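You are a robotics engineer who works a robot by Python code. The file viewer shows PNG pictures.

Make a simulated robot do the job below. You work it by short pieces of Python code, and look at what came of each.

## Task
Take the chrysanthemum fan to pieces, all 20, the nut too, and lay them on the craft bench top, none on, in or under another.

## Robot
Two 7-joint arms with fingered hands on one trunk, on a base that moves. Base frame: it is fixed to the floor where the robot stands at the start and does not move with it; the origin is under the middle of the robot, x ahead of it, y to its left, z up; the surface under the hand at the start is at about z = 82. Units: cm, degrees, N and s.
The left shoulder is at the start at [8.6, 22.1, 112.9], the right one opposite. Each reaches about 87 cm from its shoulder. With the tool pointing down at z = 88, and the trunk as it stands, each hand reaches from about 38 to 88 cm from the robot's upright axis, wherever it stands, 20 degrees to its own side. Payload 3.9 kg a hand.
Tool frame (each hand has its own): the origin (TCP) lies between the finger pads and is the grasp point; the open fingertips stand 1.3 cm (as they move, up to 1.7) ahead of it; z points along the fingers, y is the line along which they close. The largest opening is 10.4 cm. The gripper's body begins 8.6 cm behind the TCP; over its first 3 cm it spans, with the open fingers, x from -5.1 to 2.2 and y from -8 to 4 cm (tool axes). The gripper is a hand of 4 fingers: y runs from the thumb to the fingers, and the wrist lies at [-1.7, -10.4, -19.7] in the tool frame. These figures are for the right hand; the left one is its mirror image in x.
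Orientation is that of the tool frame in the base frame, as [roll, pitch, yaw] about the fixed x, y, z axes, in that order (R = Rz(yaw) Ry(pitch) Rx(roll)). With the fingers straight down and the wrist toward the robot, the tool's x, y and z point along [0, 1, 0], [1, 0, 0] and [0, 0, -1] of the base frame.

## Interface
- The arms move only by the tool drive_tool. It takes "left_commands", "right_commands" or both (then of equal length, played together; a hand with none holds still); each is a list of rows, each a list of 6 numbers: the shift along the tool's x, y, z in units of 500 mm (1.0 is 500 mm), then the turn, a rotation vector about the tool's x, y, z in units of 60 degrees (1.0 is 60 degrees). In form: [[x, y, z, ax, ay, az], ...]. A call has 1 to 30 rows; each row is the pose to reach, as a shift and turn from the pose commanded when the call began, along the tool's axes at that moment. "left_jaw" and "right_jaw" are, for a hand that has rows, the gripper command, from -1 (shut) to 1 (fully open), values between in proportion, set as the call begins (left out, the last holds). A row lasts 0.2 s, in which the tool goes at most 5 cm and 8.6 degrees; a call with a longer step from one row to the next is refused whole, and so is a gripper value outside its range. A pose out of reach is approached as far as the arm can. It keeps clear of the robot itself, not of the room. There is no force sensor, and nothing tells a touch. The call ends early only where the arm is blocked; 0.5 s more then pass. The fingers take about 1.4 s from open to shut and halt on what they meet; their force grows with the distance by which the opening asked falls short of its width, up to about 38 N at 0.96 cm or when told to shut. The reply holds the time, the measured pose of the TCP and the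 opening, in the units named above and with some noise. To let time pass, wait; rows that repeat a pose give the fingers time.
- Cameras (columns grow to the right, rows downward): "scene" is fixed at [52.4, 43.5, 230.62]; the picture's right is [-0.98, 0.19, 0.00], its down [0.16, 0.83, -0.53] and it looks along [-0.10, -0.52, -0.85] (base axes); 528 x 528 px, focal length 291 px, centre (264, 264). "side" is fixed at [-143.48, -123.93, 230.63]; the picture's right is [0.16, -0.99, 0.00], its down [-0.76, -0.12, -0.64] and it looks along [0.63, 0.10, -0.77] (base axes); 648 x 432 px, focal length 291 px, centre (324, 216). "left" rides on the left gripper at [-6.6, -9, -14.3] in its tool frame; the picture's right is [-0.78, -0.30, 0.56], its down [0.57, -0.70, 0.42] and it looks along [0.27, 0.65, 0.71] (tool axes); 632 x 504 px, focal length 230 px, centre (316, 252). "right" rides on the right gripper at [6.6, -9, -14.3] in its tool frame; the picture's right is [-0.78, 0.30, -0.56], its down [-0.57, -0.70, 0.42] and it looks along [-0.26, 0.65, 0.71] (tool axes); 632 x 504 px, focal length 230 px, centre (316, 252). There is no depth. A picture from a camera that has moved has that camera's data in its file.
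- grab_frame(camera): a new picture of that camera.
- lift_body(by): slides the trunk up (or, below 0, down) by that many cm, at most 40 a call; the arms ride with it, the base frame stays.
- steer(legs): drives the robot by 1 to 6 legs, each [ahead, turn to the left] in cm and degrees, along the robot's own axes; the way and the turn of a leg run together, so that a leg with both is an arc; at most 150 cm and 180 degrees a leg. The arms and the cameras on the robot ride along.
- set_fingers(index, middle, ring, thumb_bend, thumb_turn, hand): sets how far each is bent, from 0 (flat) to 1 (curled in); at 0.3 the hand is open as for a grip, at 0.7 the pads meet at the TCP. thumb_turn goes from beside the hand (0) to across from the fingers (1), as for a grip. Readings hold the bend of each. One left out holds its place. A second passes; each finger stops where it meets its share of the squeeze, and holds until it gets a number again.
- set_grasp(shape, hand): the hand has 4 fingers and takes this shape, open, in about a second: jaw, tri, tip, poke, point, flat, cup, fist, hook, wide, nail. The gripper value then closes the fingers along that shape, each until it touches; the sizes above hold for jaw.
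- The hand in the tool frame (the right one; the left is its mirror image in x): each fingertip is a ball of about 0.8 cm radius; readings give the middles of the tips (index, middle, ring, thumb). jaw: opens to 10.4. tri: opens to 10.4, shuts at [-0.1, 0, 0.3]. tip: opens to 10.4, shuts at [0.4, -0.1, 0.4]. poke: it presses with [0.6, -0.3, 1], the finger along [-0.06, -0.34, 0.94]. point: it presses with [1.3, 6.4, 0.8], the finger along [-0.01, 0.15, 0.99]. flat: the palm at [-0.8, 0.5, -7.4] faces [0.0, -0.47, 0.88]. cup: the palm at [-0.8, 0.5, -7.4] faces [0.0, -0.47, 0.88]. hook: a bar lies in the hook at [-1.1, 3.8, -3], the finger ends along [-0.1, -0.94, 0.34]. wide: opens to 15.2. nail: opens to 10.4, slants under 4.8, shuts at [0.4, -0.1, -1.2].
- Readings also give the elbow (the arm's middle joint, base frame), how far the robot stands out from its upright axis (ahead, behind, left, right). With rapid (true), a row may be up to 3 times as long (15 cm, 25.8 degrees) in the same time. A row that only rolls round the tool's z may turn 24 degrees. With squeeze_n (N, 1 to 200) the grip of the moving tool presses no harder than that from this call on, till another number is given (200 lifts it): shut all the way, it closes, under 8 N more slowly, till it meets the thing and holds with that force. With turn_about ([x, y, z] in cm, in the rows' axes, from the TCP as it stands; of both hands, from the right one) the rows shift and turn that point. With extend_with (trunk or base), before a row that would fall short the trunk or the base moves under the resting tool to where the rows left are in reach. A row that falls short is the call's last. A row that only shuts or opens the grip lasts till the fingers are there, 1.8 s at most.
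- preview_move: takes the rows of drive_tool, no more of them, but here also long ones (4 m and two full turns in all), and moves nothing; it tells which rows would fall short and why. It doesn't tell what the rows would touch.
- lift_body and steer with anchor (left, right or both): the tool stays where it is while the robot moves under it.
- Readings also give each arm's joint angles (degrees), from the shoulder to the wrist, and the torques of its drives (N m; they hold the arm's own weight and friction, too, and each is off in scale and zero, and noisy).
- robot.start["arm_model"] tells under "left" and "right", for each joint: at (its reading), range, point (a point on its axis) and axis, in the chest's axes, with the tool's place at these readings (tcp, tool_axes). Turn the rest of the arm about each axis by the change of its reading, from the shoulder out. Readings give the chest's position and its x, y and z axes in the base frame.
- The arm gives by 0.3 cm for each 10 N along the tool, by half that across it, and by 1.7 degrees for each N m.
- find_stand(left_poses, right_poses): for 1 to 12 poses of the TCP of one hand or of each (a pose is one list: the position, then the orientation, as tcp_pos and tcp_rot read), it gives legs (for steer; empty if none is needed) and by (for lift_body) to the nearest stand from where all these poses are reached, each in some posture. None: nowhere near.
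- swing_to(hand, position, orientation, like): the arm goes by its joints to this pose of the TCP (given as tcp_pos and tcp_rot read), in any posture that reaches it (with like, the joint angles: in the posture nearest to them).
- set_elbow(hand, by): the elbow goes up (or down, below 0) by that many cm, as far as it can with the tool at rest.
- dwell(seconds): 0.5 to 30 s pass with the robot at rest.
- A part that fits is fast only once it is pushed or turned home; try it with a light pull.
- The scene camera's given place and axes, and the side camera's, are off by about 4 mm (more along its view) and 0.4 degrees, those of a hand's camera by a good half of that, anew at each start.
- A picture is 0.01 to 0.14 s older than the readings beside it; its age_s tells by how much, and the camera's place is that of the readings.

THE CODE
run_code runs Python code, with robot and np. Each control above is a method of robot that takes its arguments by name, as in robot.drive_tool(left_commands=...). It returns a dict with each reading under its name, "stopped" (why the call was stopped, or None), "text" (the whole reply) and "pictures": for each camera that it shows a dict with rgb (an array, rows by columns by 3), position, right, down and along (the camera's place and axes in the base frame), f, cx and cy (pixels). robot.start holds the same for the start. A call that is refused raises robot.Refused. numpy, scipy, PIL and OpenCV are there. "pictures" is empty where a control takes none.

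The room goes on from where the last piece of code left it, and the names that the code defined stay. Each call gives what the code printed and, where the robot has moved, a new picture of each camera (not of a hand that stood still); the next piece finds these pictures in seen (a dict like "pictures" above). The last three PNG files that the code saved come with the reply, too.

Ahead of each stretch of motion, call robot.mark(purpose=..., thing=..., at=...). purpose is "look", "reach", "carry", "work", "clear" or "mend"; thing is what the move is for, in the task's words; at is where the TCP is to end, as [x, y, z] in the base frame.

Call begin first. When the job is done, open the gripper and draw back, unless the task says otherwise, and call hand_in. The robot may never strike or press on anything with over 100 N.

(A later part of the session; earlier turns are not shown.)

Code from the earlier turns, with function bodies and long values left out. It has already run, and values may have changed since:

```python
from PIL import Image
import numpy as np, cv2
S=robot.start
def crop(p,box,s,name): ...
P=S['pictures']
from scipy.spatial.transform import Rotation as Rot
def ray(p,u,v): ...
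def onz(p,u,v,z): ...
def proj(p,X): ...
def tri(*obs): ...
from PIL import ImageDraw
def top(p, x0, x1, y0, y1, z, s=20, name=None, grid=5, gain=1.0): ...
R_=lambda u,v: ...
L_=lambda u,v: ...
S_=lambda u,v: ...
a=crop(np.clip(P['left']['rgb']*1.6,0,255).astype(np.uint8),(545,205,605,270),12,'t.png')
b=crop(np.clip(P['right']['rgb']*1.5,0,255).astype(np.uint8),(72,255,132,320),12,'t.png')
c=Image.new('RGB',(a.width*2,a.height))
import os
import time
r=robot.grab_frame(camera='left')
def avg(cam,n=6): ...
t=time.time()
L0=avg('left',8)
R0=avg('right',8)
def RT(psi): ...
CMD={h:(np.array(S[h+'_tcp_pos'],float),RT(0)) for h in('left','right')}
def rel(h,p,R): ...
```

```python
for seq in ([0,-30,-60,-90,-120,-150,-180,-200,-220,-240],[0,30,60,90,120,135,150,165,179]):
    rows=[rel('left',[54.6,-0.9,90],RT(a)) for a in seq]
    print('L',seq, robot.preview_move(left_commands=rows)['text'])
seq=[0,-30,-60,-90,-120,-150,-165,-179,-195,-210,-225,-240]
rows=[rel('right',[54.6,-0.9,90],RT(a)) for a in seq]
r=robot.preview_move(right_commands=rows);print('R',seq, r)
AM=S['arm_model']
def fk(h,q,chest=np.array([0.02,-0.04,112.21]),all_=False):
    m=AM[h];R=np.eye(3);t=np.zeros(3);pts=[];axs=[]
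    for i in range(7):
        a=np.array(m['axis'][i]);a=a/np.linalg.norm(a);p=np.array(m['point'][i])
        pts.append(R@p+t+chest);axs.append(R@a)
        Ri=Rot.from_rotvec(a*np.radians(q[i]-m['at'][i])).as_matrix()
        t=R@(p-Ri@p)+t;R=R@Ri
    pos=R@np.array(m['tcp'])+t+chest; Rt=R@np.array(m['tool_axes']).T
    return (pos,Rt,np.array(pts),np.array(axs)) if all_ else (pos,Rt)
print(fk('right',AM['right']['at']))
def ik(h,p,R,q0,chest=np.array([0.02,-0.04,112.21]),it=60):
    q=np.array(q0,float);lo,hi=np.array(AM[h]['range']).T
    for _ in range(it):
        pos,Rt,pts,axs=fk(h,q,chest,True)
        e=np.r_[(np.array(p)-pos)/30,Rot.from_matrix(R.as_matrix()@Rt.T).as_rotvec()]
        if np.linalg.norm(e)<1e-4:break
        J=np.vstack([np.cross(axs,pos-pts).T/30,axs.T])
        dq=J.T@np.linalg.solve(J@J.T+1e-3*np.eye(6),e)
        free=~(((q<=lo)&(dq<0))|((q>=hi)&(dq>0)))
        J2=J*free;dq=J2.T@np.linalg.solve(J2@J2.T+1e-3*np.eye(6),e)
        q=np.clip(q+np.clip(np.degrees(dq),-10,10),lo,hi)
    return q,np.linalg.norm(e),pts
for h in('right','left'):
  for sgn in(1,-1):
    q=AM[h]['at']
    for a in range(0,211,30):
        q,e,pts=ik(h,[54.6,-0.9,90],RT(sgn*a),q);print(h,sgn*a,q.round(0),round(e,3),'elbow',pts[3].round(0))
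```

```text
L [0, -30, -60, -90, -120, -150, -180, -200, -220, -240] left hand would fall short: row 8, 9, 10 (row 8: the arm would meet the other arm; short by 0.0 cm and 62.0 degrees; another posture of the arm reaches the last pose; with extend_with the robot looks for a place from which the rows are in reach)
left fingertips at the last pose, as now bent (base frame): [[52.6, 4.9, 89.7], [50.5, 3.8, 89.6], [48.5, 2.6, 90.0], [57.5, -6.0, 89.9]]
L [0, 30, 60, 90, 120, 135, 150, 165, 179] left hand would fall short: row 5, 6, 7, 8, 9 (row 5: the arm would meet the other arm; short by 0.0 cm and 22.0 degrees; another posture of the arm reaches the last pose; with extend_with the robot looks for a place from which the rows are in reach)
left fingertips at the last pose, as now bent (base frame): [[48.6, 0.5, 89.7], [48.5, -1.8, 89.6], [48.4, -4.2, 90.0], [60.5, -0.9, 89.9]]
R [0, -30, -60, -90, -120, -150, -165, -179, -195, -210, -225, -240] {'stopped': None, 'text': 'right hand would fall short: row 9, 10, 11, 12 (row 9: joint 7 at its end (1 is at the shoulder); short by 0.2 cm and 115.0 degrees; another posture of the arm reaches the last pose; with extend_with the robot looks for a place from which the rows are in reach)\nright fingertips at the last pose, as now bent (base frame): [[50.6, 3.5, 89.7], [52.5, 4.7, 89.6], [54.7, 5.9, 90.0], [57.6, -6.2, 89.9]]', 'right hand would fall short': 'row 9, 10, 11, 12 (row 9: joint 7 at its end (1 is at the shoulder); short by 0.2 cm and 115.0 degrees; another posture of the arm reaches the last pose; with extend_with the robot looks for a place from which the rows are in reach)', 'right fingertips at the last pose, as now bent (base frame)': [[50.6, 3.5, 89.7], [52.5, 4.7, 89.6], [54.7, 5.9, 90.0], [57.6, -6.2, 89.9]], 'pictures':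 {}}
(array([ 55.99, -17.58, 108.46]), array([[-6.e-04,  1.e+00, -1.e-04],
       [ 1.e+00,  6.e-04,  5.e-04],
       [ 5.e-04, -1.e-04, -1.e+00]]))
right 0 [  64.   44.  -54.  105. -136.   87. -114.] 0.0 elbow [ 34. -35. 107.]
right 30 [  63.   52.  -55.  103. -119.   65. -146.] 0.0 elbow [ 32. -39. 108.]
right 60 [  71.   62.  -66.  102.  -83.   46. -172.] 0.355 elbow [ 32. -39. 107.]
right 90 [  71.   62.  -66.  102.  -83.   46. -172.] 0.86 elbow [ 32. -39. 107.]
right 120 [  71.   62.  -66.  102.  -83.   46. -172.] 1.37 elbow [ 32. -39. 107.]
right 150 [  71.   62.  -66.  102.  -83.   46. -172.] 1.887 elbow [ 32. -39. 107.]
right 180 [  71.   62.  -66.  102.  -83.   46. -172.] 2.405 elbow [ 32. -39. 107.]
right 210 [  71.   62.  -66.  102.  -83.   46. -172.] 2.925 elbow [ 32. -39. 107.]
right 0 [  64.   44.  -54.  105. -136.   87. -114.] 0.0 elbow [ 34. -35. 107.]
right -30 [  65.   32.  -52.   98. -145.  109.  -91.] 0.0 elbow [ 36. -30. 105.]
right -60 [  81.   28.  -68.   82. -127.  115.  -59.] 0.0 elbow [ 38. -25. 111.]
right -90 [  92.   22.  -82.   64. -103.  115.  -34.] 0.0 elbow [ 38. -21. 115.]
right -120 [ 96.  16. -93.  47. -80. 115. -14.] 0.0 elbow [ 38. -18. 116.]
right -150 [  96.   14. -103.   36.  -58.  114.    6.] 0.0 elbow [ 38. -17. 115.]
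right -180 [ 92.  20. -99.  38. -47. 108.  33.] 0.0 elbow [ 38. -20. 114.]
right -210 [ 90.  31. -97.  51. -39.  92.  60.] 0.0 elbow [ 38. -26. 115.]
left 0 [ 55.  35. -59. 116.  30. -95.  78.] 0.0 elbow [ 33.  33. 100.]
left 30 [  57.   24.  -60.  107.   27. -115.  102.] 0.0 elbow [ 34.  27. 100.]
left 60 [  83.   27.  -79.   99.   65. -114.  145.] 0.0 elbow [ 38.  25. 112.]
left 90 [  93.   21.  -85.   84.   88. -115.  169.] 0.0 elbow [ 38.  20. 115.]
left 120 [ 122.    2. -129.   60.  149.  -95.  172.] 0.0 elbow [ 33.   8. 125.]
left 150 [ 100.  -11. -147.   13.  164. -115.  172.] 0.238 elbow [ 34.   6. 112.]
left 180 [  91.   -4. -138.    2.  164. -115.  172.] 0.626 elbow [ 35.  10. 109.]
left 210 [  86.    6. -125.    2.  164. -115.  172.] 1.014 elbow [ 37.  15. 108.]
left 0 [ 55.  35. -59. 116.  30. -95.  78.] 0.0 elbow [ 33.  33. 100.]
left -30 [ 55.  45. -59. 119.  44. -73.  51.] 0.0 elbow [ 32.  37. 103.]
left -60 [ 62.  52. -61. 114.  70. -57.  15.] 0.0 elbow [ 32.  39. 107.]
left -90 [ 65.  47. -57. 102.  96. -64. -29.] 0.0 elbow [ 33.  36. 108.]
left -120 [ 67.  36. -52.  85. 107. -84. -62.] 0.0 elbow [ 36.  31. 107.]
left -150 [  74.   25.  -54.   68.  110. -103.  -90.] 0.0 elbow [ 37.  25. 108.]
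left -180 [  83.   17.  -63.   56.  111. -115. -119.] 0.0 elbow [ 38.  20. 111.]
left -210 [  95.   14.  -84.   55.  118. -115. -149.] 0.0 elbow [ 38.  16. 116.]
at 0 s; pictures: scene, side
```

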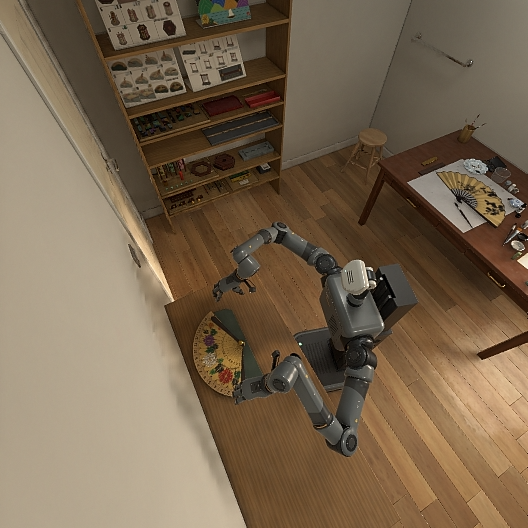

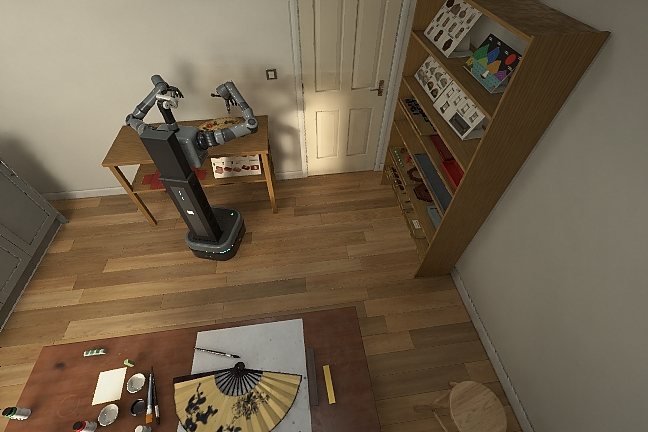

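```python
def view(p,X,half=3.0,n=700,gain=1.5,marks=None):
    # virtual camera looking straight at X, z up; half = half width in cm
    o=np.array(p['position'],float);d=np.array(X,float)-o;D=np.linalg.norm(d);d/=D
    r=np.cross(d,[0,0,1]);r/=np.linalg.norm(r);dn=np.cross(d,r)
    q=dict(position=o,right=r,down=dn,along=d,f=n/2/half*D,cx=n/2,cy=n/2)
    U,V=np.meshgrid(np.arange(n)+.5,np.arange(n)+.5)
    pts=o+d+r*((U-n/2)/q['f'])[...,None]+dn*((V-n/2)/q['f'])[...,None]
    uv=proj(p,pts).astype(np.float32)-.5
    q['rgb']=np.clip(cv2.remap(p['rgb'],uv[...,0],uv[...,1],cv2.INTER_CUBIC)*gain,0,255).astype(np.uint8)
    if marks is not None:
        im=Image.fromarray(q['rgb']);dr=ImageDraw.Draw(im)
        for m in marks:
            uv=proj(q,np.atleast_2d(m))
            if len(uv)==1: dr.ellipse([uv[0,0]-3,uv[0,1]-3,uv[0,0]+3,uv[0,1]+3],outline=(0,255,255))
            else: dr.line([tuple(x) for x in uv],fill=(0,255,255))
        q['rgb']=np.array(im)
    return q
def circ(c,r,z,n=60):
    a=np.linspace(0,2*np.pi,n);return np.c_[c[0]+r*np.cos(a),c[1]+r*np.sin(a),np.full(n,z)]
def hs(ims,name):
    ims=[Image.fromarray(i['rgb']) if isinstance(i,dict) else (Image.fromarray(i) if isinstance(i,np.ndarray) else i) for i in ims]
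    c=Image.new('RGB',(sum(i.width for i in ims),max(i.height for i in ims)));x=0
    for i in ims:c.paste(i,(x,0));x+=i.width
    c.save(name)
vl=view(L0,[54.6,-0.9,88.5],3.5);vr=view(R0,[54.6,-0.9,88.5],3.5)
hs([vl,vr],'a.png')
C=np.array([54.6,-0.9])
def zf(X,Y):
    th=np.degrees(np.arctan2(Y-C[1],X-C[0]));return np.clip(84.25+(84-th)/8.4*0.245,84,88.3)
top(L0,50,82,-24,23,zf,28,'b.png',gain=1.6)
top(R0,50,82,-24,23,zf,28,'c.png',gain=1.4)
```

```text
at 0 s; pictures: a.png, b.png, c.png
```

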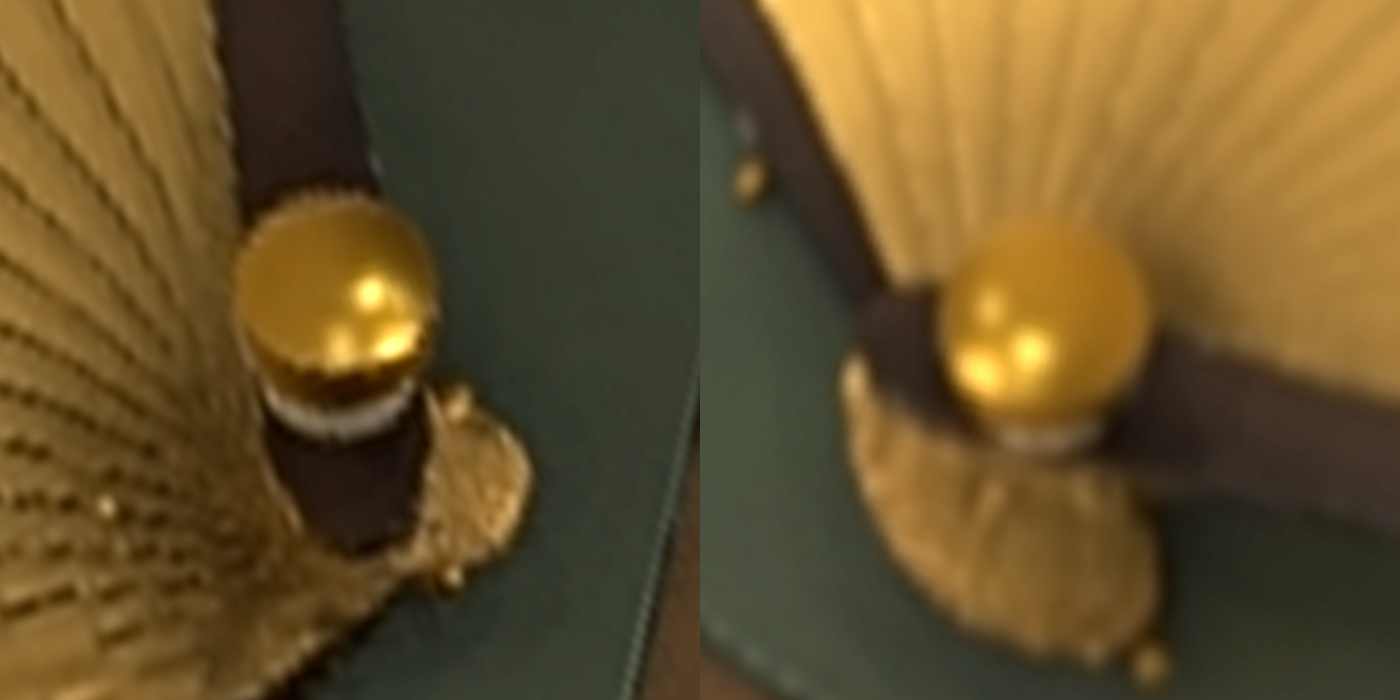

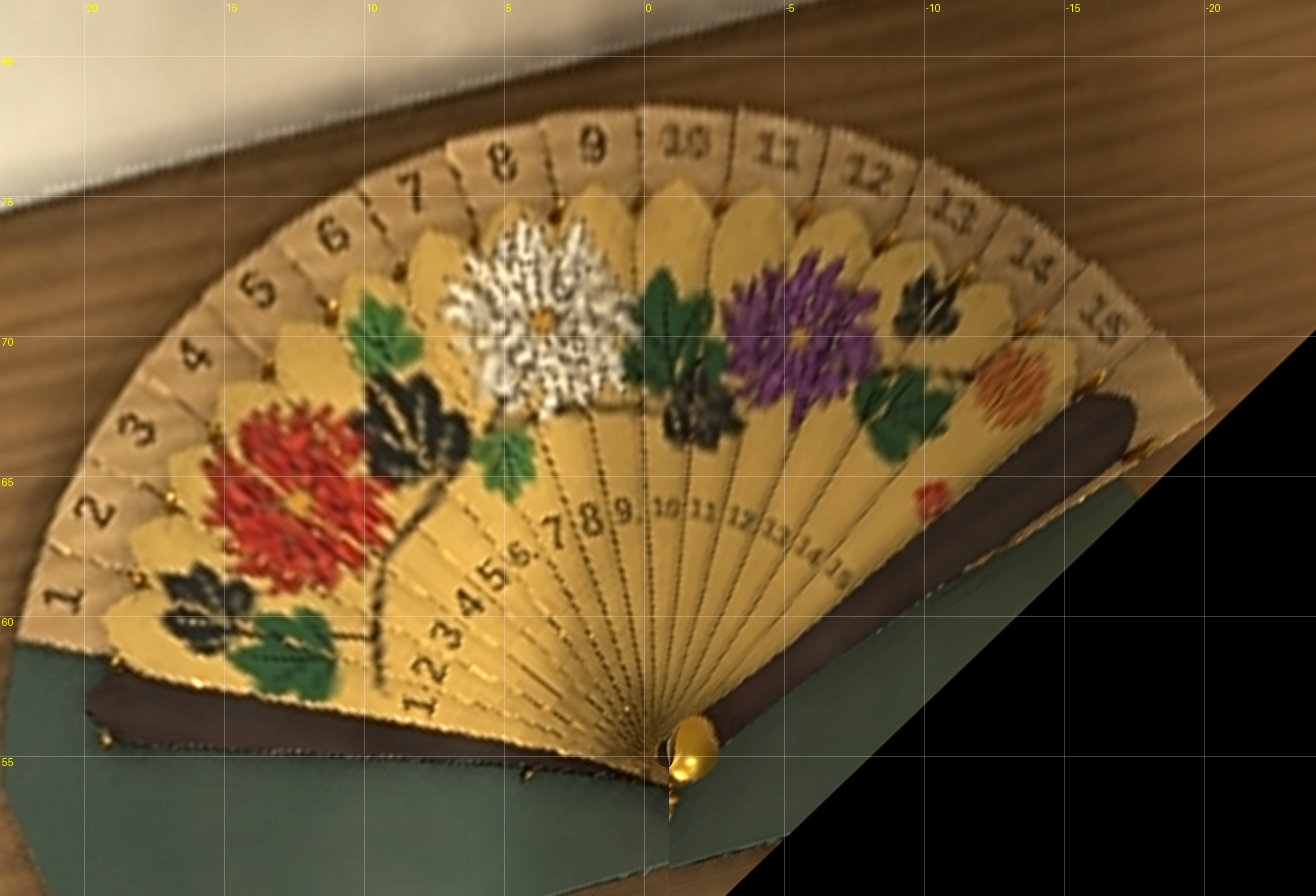

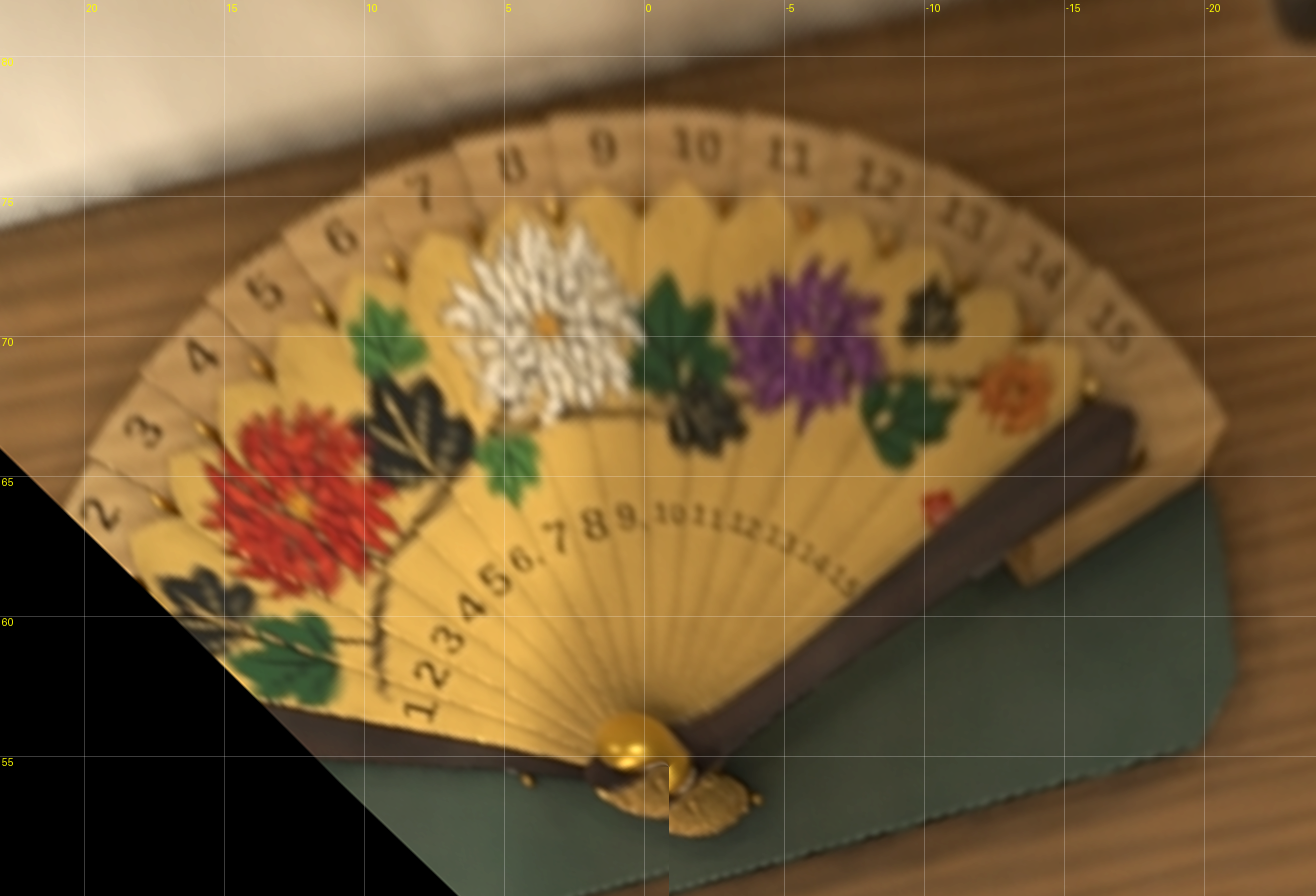

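```python
from scipy.interpolate import PchipInterpolator
LAST=dict(S); LOG=[]
def rd(r,h):
    print(h,'t',r['clock'],'stop',r['stopped'],'pos',r[h+'_tcp_pos'],'rot',r[h+'_tcp_rot'],'w',r[h+'_gripper_width'],'cmd',CMD[h][0].round(2),round(psi_of(CMD[h][1]),1))
    print('   tips',r[h+'_fingertips'],'q',r[h+'_joint angles'])
def psi_of(R):
    y=R.apply([0,1,0]);return np.degrees(np.arctan2(y[1],y[0]))
def path(h,wps,v=4.0,w=8.0,ease=True,n=None):
    # wps: list of (x,y,z,psi[,v]); returns dense row poses (x,y,z,psi)
    p0,R0_=CMD[h];a0=psi_of(R0_);a0+=360*round((PSI[h]-a0)/360)
    K=[np.r_[p0,a0]];T=[0]
    for q in wps:
        k=np.array(q[:4],float);vv=q[4] if len(q)>4 else v
        T.append(T[-1]+max(np.linalg.norm(k[:3]-K[-1][:3])/vv,abs(k[3]-K[-1][3])/w,0.3));K.append(k)
    K=np.array(K)
    f=PchipInterpolator(T,K) 
    N=n or max(1,int(np.ceil(T[-1]+(1 if ease and T[-1]>3 else 0))))
    while True:
        s=np.arange(N+1,dtype=float)
        if ease and N>3:
            inc=np.ones(N);inc[0]=inc[-1]=0.5;s=np.r_[0,np.cumsum(inc)]
        Q=f(s/s[-1]*T[-1]);d=np.diff(Q,axis=0)
        if np.linalg.norm(d[:,:3],axis=1).max()<=4.95 and np.abs(d[:,3]).max()<=8.5:break
        N+=1
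    return Q[1:]
PSI={'left':0.,'right':0.}
def jaw_for(wd,mx=10.4): return float(np.clip(2*wd/mx-1,-1,1))
def play(Qs,jaw=None,show=True,**kw):
    # Qs: dict hand -> rows (x,y,z,psi)
    global LAST
    args=dict(kw);n=max(len(q) for q in Qs.values())
    for h,Q in Qs.items():
        Q=list(Q)+[Q[-1]]*(n-len(Q))
        args[h+'_commands']=[[float(x) for x in rel(h,q[:3],RT(q[3]))] for q in Q]
        if jaw and h in jaw and jaw[h] is not None: args[h+'_jaw']=jaw[h]
    r=robot.drive_tool(**args);LAST=r;LOG.append(r)
    for h,Q in Qs.items():
        CMD[h]=(np.array(Q[-1][:3],float),RT(Q[-1][3]));PSI[h]=float(Q[-1][3])
        if show: rd(r,h)
    if r['stopped'] or 'short' in r['text']: print('!!!',r['text'])
    return r
def go(h,wps,wd=None,v=4.0,w=8.0,ease=True,n=None,**kw):
    return play({h:path(h,wps,v,w,ease,n)},{h:None if wd is None else jaw_for(wd)},**kw)
def prev(h,Q):
    r=robot.preview_move(**{h+'_commands':[[float(x) for x in rel(h,q[:3],RT(q[3]))] for q in Q]});return r['text']
robot.mark(purpose='reach',thing='nut',at=[54.6,-0.9,89.6])
r=robot.set_grasp(shape='tri',hand='right');print(r['text'])
r=go('right',[(55,-6.5,99,-65)],wd=4.5)
print(r['text']);print(r['pictures'].keys())
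R1=avg('right',4);L1=avg('left',2)
print(r['pictures']['right']['position'],R1['position'],R1['sd'])
hs([view(R1,[54.6,-0.9,88.5],3.5),view(L1,[54.6,-0.9,88.5],3.5)],'a.png')
```

```text
clock: 0.9
left_tcp_pos: [52.7, 24.74, 113.5]
left_tcp_rot: [180.0, -0.2, 90.0]
left_gripper_width: 10.36
left_shape: jaw
left_bend: [0.3, 0.3, 0.3, 0.3, 0.98]
left_fingertips: [[-1.17, 5.97, 0.3], [1.1, 6.02, 0.36], [3.46, 5.99, 0.04], [0.0, -6.04, 0.1]]
left_joint angles: [49.0, 68.9, -10.2, 125.3, 70.7, -104.6, 50.3]
left_joint torques: [12.46, 7.13, 7.06, -1.14, -1.26, 0.56, -0.06]
left_elbow: [24.18, 46.53, 110.11]
right_tcp_pos: [55.98, -17.45, 108.45]
right_tcp_rot: [180.0, 0.0, 90.0]
right_gripper_width: 10.39
right_shape: tri
right_bend: [0.3, 0.3, 0.94, 0.3, 0.98]
right_fingertips: [[1.17, 5.9, 0.31], [-1.07, 5.95, 0.38], [-2.99, -0.76, -5.26], [0.03, -6.0, 0.14]]
right_joint angles: [64.7, 69.2, -31.0, 104.2, -110.6, 91.7, -138.0]
right_joint torques: [12.71, 7.55, 8.06, -1.08, 0.54, -0.37, 0.03]
right_elbow: [27.21, -44.65, 114.23]
trunk travel left (down, up): [-57.5, 36.5]
robot x, y, heading: [-0.28, -0.12, 0.3]
stands out: [63.7, 23.5, 54.2, 52.3]
chest position: [0.02, -0.04, 112.21]
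chest axes: [[1.0, 0.0, -0.0002], [0.0, 1.0, 0.0], [0.0002, 0.0, 1.0]]
right t 3.4 stop None pos [55.08, -6.59, 99.0] rot [179.9, 0.1, 24.8] w 4.44 cmd [55.  -6.5 99. ] -65.0
   tips [[1.05, 3.02, 0.43], [-1.09, 2.97, 0.43], [-3.0, -0.7, -5.4], [0.11, -3.12, 0.32]] q [93.6, 41.2, -72.9, 86.3, -111.1, 115.5, -58.3]
clock: 3.4
left_tcp_pos: [52.75, 24.75, 113.47]
left_tcp_rot: [180.0, -0.2, 90.0]
left_gripper_width: 10.36
left_shape: jaw
left_bend: [0.3, 0.3, 0.3, 0.3, 0.98]
left_fingertips: [[-1.17, 5.97, 0.3], [1.1, 6.02, 0.36], [3.46, 5.99, 0.04], [0.0, -6.04, 0.1]]
left_joint angles: [49.3, 68.9, -10.2, 125.1, 70.8, -104.7, 50.3]
left_joint torques: [12.75, 7.19, 7.03, -1.4, -1.24, 0.55, -0.08]
left_elbow: [24.29, 46.52, 110.26]
right_tcp_pos: [55.08, -6.59, 99.0]
right_tcp_rot: [179.9, 0.1, 24.8]
right_gripper_width: 4.44
right_shape: tri
right_bend: [0.53, 0.52, 0.95, 0.53, 1.0]
right_fingertips: [[1.05, 3.02, 0.43], [-1.09, 2.97, 0.43], [-3.0, -0.7, -5.4], [0.11, -3.12, 0.32]]
right_joint angles: [93.6, 41.2, -72.9, 86.3, -111.1, 115.5, -58.3]
right_joint torques: [14.92, 6.59, 8.56, -1.51, 0.6, 0.57, 0.12]
right_elbow: [36.52, -29.75, 119.34]
right joints allow a turn about the tool's z of: [260.0, -100.0]
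trunk travel left (down, up): [-57.5, 36.5]
robot x, y, heading: [-0.28, -0.12, 0.3]
stands out: [60.4, 23.5, 54.2, 36.1]
chest position: [0.07, -0.14, 112.18]
chest axes: [[1.0, 0.0, -0.0004], [0.0, 1.0, 0.0], [0.0004, 0.0, 1.0]]
dict_keys([])
Traceback (most recent call last):
  File "code7", line 52, in <module>
    print(r['pictures']['right']['position'],R1['position'],R1['sd'])
          ~~~~~~~~~~~~~^^^^^^^^^
KeyError: 'right'
at 3 s; pictures: scene, right, side
```

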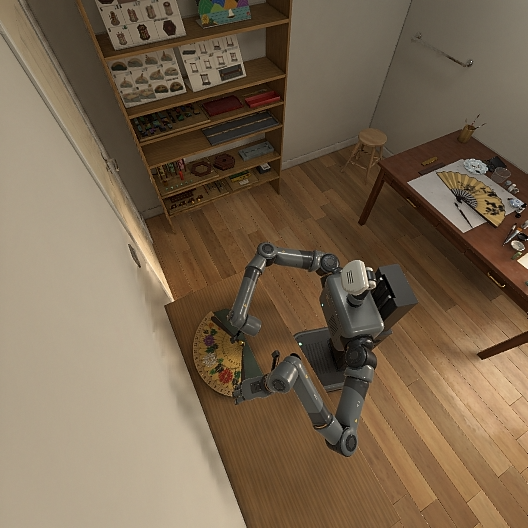

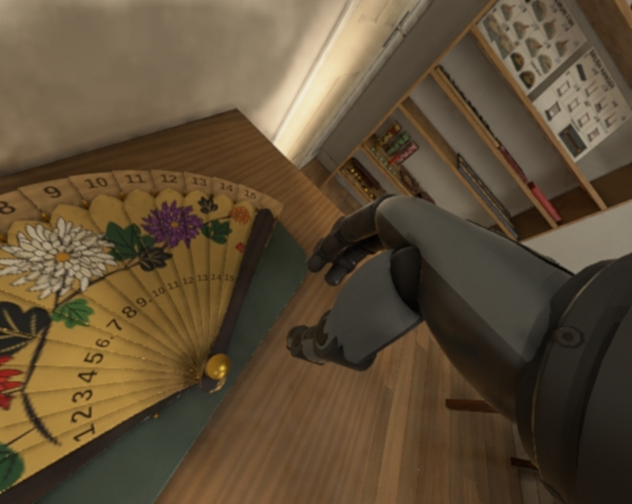

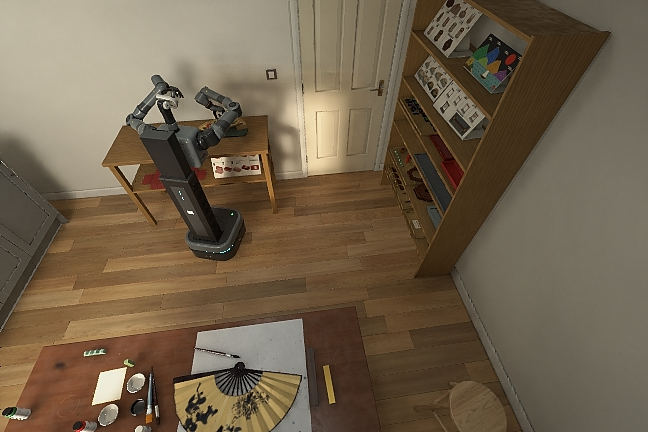

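```python
r=go('right',[(54.6,-0.9,92.5,-135)],wd=4.0)
R2=avg('right',4);L2=avg('left',2)
X=[54.6,-0.9,88.8]
hs([view(R1,X,2.5,600),view(R2,X,2.5,600),view(L2,X,5,600)],'a.png')
print(R1['position'],R2['position'])
```

```text
right t 5.8 stop None pos [54.59, -1.02, 92.73] rot [179.9, 0.0, -45.1] w 3.85 cmd [54.6 -0.9 92.5] -135.0
   tips [[0.87, 2.82, 0.48], [-1.05, 2.72, 0.39], [-3.0, -0.7, -5.4], [0.04, -2.92, 0.34]] q [99.3, 16.0, -99.8, 41.5, -66.3, 116.0, -4.5]
[ 57.21   4.43 113.31] [ 65.65   0.6  106.82]
at 6 s; pictures: scene, right, side, a.png
```

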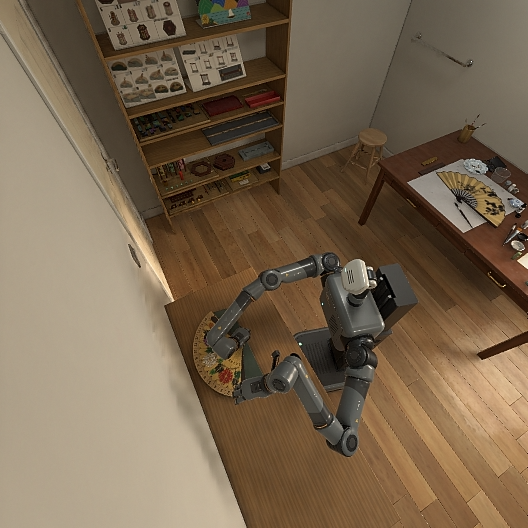

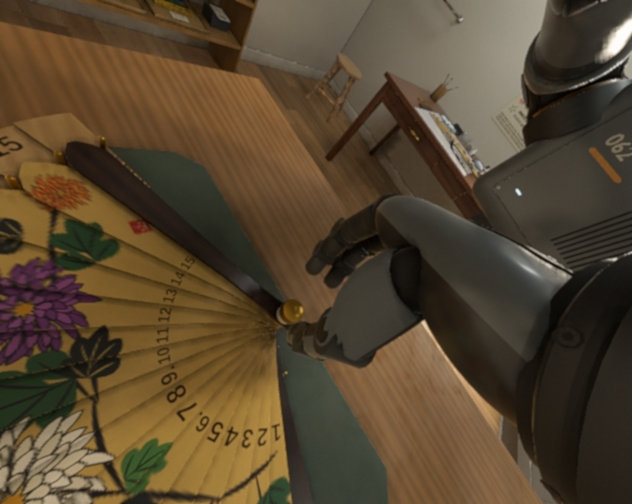

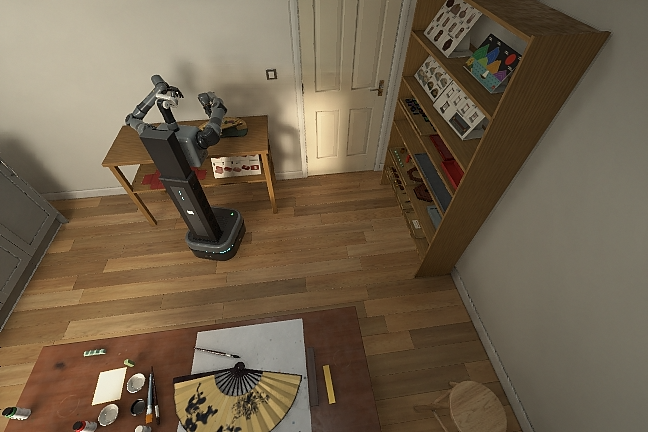

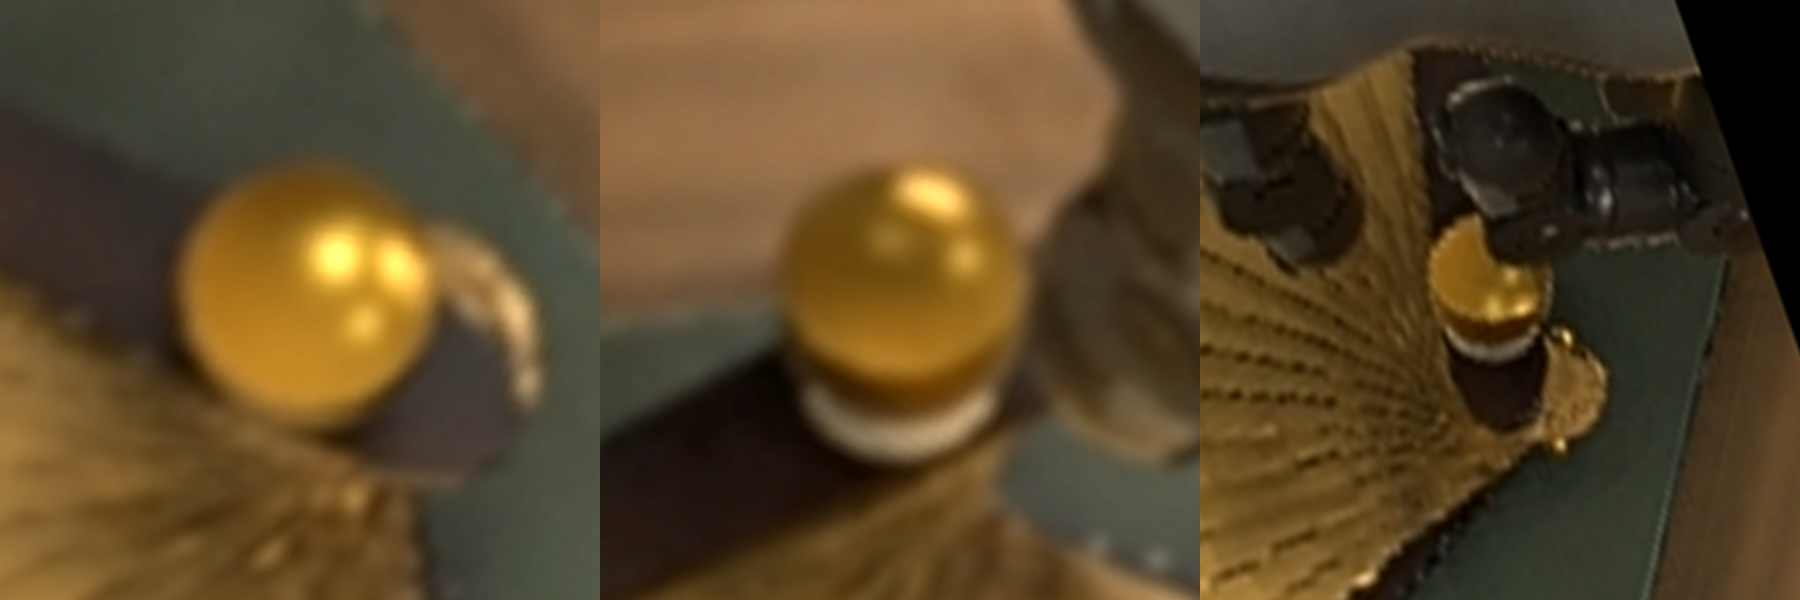

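```python
from scipy.optimize import least_squares
def rect(p,x0,x1,y0,y1,z,s):
    H=int((x1-x0)*s);W=int((y1-y0)*s)
    X,Y=np.meshgrid(x1-(np.arange(H)+.5)/s,y1-(np.arange(W)+.5)/s,indexing='ij')
    pts=np.stack([X,Y,z(X,Y)],-1);uv=proj(p,pts).astype(np.float32)
    im=cv2.remap(p['rgb'],uv[...,0]-.5,uv[...,1]-.5,cv2.INTER_CUBIC).astype(np.float32)
    ok=(uv[...,0]>2)&(uv[...,0]<630)&(uv[...,1]>2)&(uv[...,1]<502)
    return im,ok
def match(pa,pb,X,z,half=1.6,srch=0.7,s=15,thr=0.85):
    a,oka=rect(pa,X[0]-half,X[0]+half,X[1]-half,X[1]+half,z,s)
    m=round(srch*s)/s
    b,okb=rect(pb,X[0]-half-m,X[0]+half+m+1e-6,X[1]-half-m,X[1]+half+m+1e-6,z,s)
    a,oka=rect(pa,X[0]-half,X[0]+half+1e-6,X[1]-half,X[1]+half+1e-6,z,s)
    if not(oka.all() and okb.all()):return None
    a=cv2.GaussianBlur(a,(0,0),1.5);b=cv2.GaussianBlur(b,(0,0),1.5)
    c=cv2.matchTemplate(b,a,cv2.TM_CCOEFF_NORMED);i,j=np.unravel_index(c.argmax(),c.shape)
    if c[i,j]<thr or not(0<i<c.shape[0]-1 and 0<j<c.shape[1]-1):return None
    sub=lambda l,m_,r:0.5*(l-r)/(l-2*m_+r)
    di=i+sub(*c[i-1:i+2,j])-m*s;dj=j+sub(*c[i,j-1:j+2])-m*s
    x,y=X[0]-di/s,X[1]-dj/s
    return proj(pb,[x,y,float(z(x,y))])
VIEWS=[('left',L0),('right',R0),('right',R1),('right',R2)]
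FP=[]
for rr in(8.7,13.5,15.5,17.5,19.5,22.3):
    for th in np.arange(-42,78,8.5 if rr>10 else 12):
        FP.append([C[0]+rr*np.cos(np.radians(th)),C[1]+rr*np.sin(np.radians(th))])
OBS=[];PTS=[]
for X in FP:
    X3=[X[0],X[1],float(zf(*X))]
    t,ok=rect(L0,X[0]-1.6,X[0]+1.6,X[1]-1.6,X[1]+1.6,zf,10)
    g=cv2.GaussianBlur(t.mean(2),(0,0),1);gx,gy=np.gradient(g);ev=np.linalg.eigvalsh([[np.mean(gx*gx),np.mean(gx*gy)],[np.mean(gx*gy),np.mean(gy*gy)]])
    if ev[0]<1.5: continue
    o=[(0,proj(L0,X3))]
    for k in(1,2,3):
        m=match(L0,VIEWS[k][1],X,zf)
        if m is not None:o.append((k,m))
    if len(o)>=3:
        for k,m in o:OBS.append((len(PTS),k,m))
        PTS.append(X3)
print(len(PTS),np.bincount([o[1] for o in OBS]))
def corr(p,d):
    B=np.array([p['right'],p['down'],p['along']],float).T
    u,_,vt=np.linalg.svd(B);B=u@vt
    B2=B@Rot.from_rotvec(np.radians(d[3:6])).as_matrix()
    q=dict(p);q['position']=np.array(p['position'])+B@d[:3];q['right'],q['down'],q['along']=B2.T;return q
def BA(VIEWS,OBS,PTS,extra=None):
    nv=len(VIEWS);oi=np.array([o[0] for o in OBS]);ok=np.array([o[1] for o in OBS]);ouv=np.array([o[2] for o in OBS])
    def cams(x):
        M={'left':x[:6],'right':x[6:12]}
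        return [corr(p,M[h]+x[12+6*k:18+6*k]) for k,(h,p) in enumerate(VIEWS)]
    def f(x):
        cs=cams(x);Xs=x[12+6*nv:].reshape(-1,3);res=np.zeros_like(ouv)
        for k in range(nv): res[ok==k]=proj(cs[k],Xs[oi[ok==k]])-ouv[ok==k]
        pr=np.r_[x[:12]/np.tile([.22,.22,.22,.23,.23,.23],2),x[12:12+6*nv]/np.tile([.04,.04,.04,.07,.07,.07],nv)]
        e=res.ravel()/0.4; e=np.sign(e)*np.sqrt(2*(np.sqrt(1+e*e)-1))
        return np.r_[e,pr,extra(x,cs) if extra else []]
    s=least_squares(f,np.r_[np.zeros(12+6*nv),np.ravel(PTS)])
    cov=np.linalg.inv(s.jac.T@s.jac)
    print('rms px',np.sqrt(np.mean(s.fun[:2*len(OBS)]**2))*.4,'\nL',s.x[:6].round(2),'\nR',s.x[6:12].round(2),'\nsd',np.sqrt(np.diag(cov))[:12].round(2))
    return s.x,cams(s.x),s.x[12+6*nv:].reshape(-1,3)
x,cs,Xs=BA(VIEWS,OBS,PTS)
print(x[12:36].reshape(-1,6).round(2))
th=np.degrees(np.arctan2(Xs[:,1]-C[1],Xs[:,0]-C[0]));rr=np.hypot(*(Xs[:,:2]-C).T)
m=rr<20.5;print(np.polyfit((84.3-th[m])/8.5,Xs[m,2],1),(Xs-np.array(PTS)).mean(0))
MOUNT={'left':x[:6],'right':x[6:12]}
X=[54.6,-0.9,88.8]
mk=[circ(C,1.0,89.7),circ(C,0.8,88.3)]
hs([view(c,X,2.0,450,marks=mk) for c in cs],'a.png')
```

```text
44 [44 42 44 17]
rms px 0.08496362337319434 
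L [-0.01  0.15 -0.08  0.09  0.04  0.06] 
R [ 0.08 -0.13  0.14 -0.12 -0.08 -0.2 ] 
sd [0.16 0.16 0.16 0.17 0.16 0.16 0.12 0.11 0.13 0.14 0.14 0.15]
[[-0.    0.01 -0.    0.01  0.    0.01]
 [ 0.    0.   -0.01  0.01 -0.01 -0.03]
 [-0.03 -0.    0.04 -0.02 -0.    0.01]
 [ 0.03 -0.   -0.02 -0.    0.01 -0.  ]]
[ 0.24590161 83.97480226] [ 0.01187407 -0.17406269 -0.29795281]
at 6 s; pictures: a.png
```

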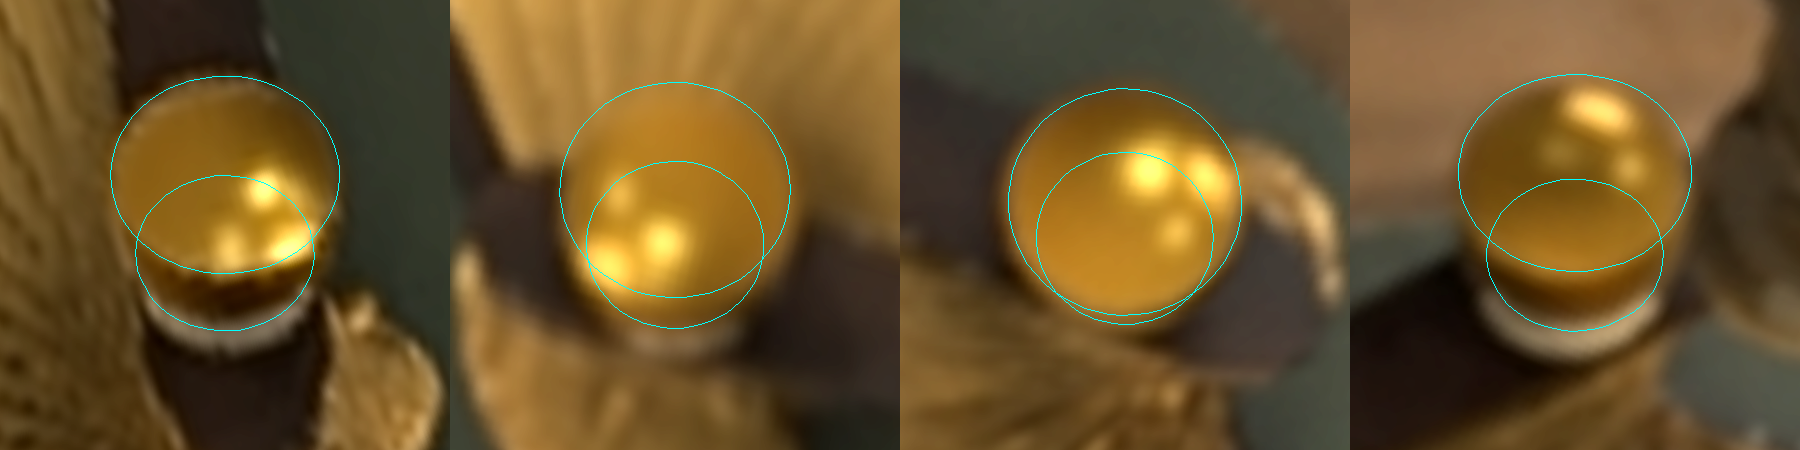

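```python
def shot(cam,n=3):
    p=avg(cam,n)
    return corr(p,MOUNT[cam]) if cam in MOUNT else p
r=go('right',[(54.6,-0.9,89.55,-135)],v=1.5)
r=go('right',[(54.6,-0.9,89.55,-135)],wd=0,squeeze_n=15)
Rg0=shot('right');Lg0=shot('left')
hs([view(Rg0,X,3.5,700),view(Lg0,X,5,700)],'a.png')
print(Rg0['position'])
print(prev('right',path('right',[(54.6,-0.9,89.6,45)])))
```

```text
right t 6.8 stop None pos [54.59, -1.0, 89.72] rot [179.9, 0.1, -45.0] w 3.85 cmd [54.6  -0.9  89.55] -135.0
   tips [[0.87, 2.82, 0.48], [-1.05, 2.72, 0.39], [-3.0, -0.7, -5.4], [0.04, -2.92, 0.34]] q [99.2, 14.7, -105.5, 41.4, -62.2, 112.2, -5.3]
right t 8.3 stop None pos [54.62, -0.99, 89.68] rot [179.9, 0.0, -45.0] w 1.18 cmd [54.6  -0.9  89.55] -135.0
   tips [[0.77, 1.43, 0.4], [-1.07, 1.16, 0.43], [-3.0, -0.7, -5.4], [-0.06, -1.89, 0.31]] q [99.1, 14.6, -105.5, 41.2, -62.3, 112.2, -5.4]
[ 65.48584979   0.59310455 103.91951823]
every row is in reach
right fingertips at the last pose, as now bent (base frame): [[55.0, 0.6, 89.2], [56.1, -1.0, 89.2], [56.2, -3.6, 95.0], [53.2, -2.3, 89.3]]
at 8 s; pictures: scene, right, side, a.png
```

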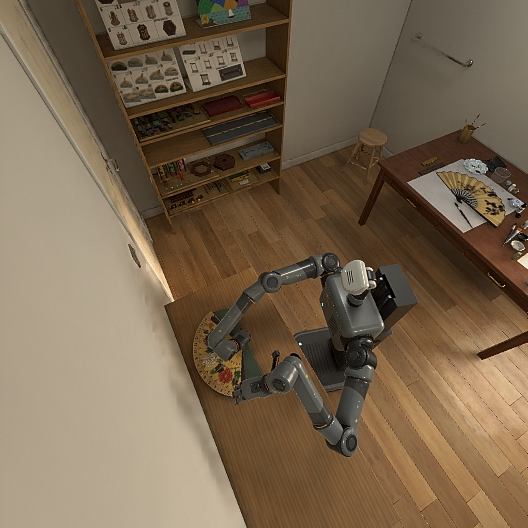

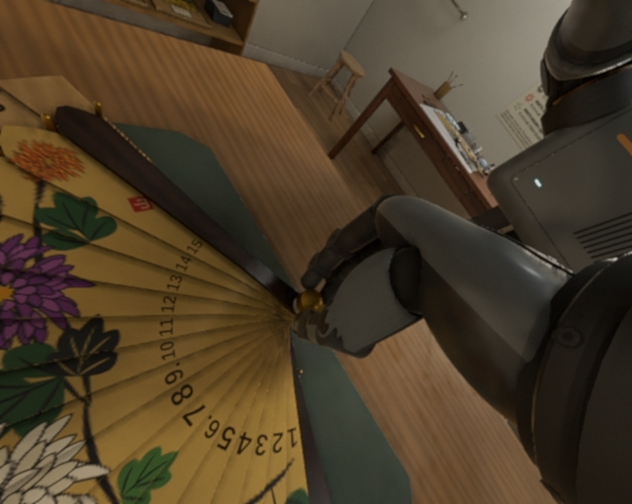

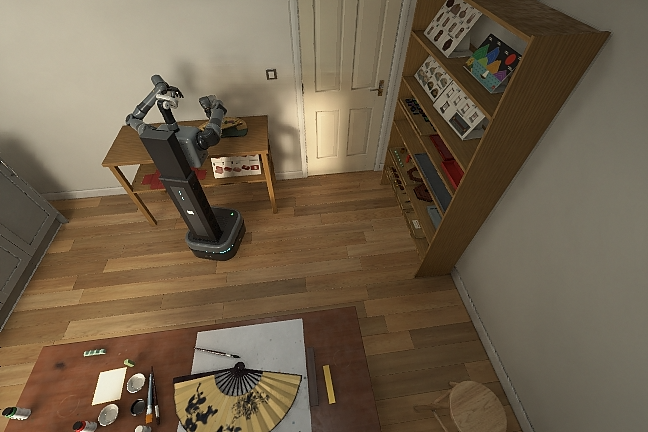

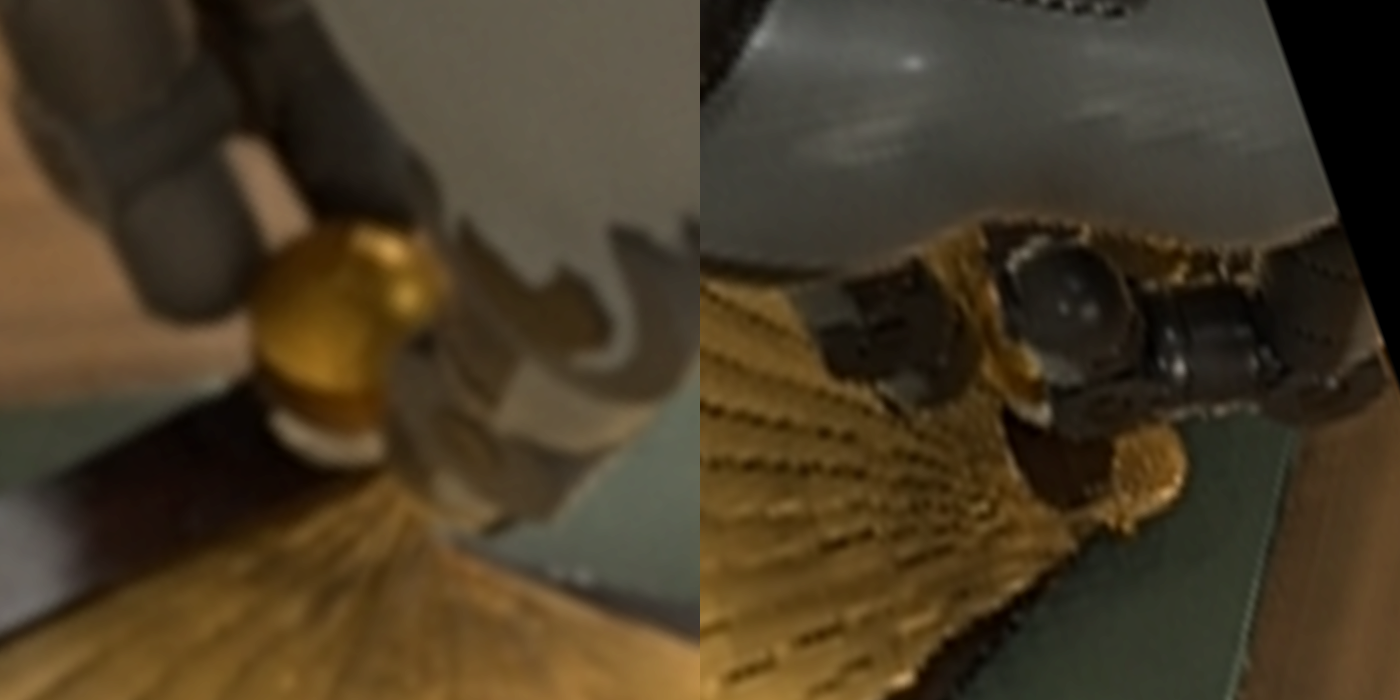

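```python
def circum(t):
    t=np.array(t)[[0,1,3],:2];A=2*(t[:2]-t[2]);b=(t[:2]**2).sum(1)-(t[2]**2).sum();c=np.linalg.solve(A,b);return c,np.linalg.norm(t[0]-c)
def stroke(a1,dz=0.05,k=0.7,step=8.4):
    off=np.r_[circum(LAST['right_fingertips'])[0]*k,0];p0=CMD['right'][0];a0=PSI['right']
    N=p0+RT(a0).apply(off);n=int(np.ceil(abs(a1-a0)/step))+1
    inc=np.ones(n);inc[0]=inc[-1]=.5;s=np.cumsum(inc)/inc.sum()
    Q=[np.r_[N-RT(a0+(a1-a0)*t).apply(off)+[0,0,dz*t],a0+(a1-a0)*t] for t in s]
    print('axis',N.round(2))
    return play({'right':np.array(Q)})
robot.mark(purpose='work',thing='nut',at=[54.6,-0.9,89.6])
r=stroke(45)
print(circum(r['right_fingertips']))
Rg1=shot('right');Lg1=shot('left')
hs([view(Rg1,X,3.5,700),view(Lg1,X,5,700)],'a.png')
```

```text
axis [54.71 -0.85 89.55]
right t 13.3 stop None pos [54.85, -0.96, 89.58] rot [-179.9, 0.1, 135.1] w 1.13 cmd [54.82 -0.81 89.6 ] 45.0
   tips [[0.81, 1.21, 0.38], [-1.12, 1.0, 0.29], [-3.06, -0.51, -6.52], [-0.1, -1.58, 0.24]] q [101.3, 57.7, -105.8, 98.6, -82.6, 30.2, -164.7]
(array([-0.02823822, -0.06000116]), np.float64(1.5216919010072991))
at 13 s; pictures: scene, right, side, a.png
```

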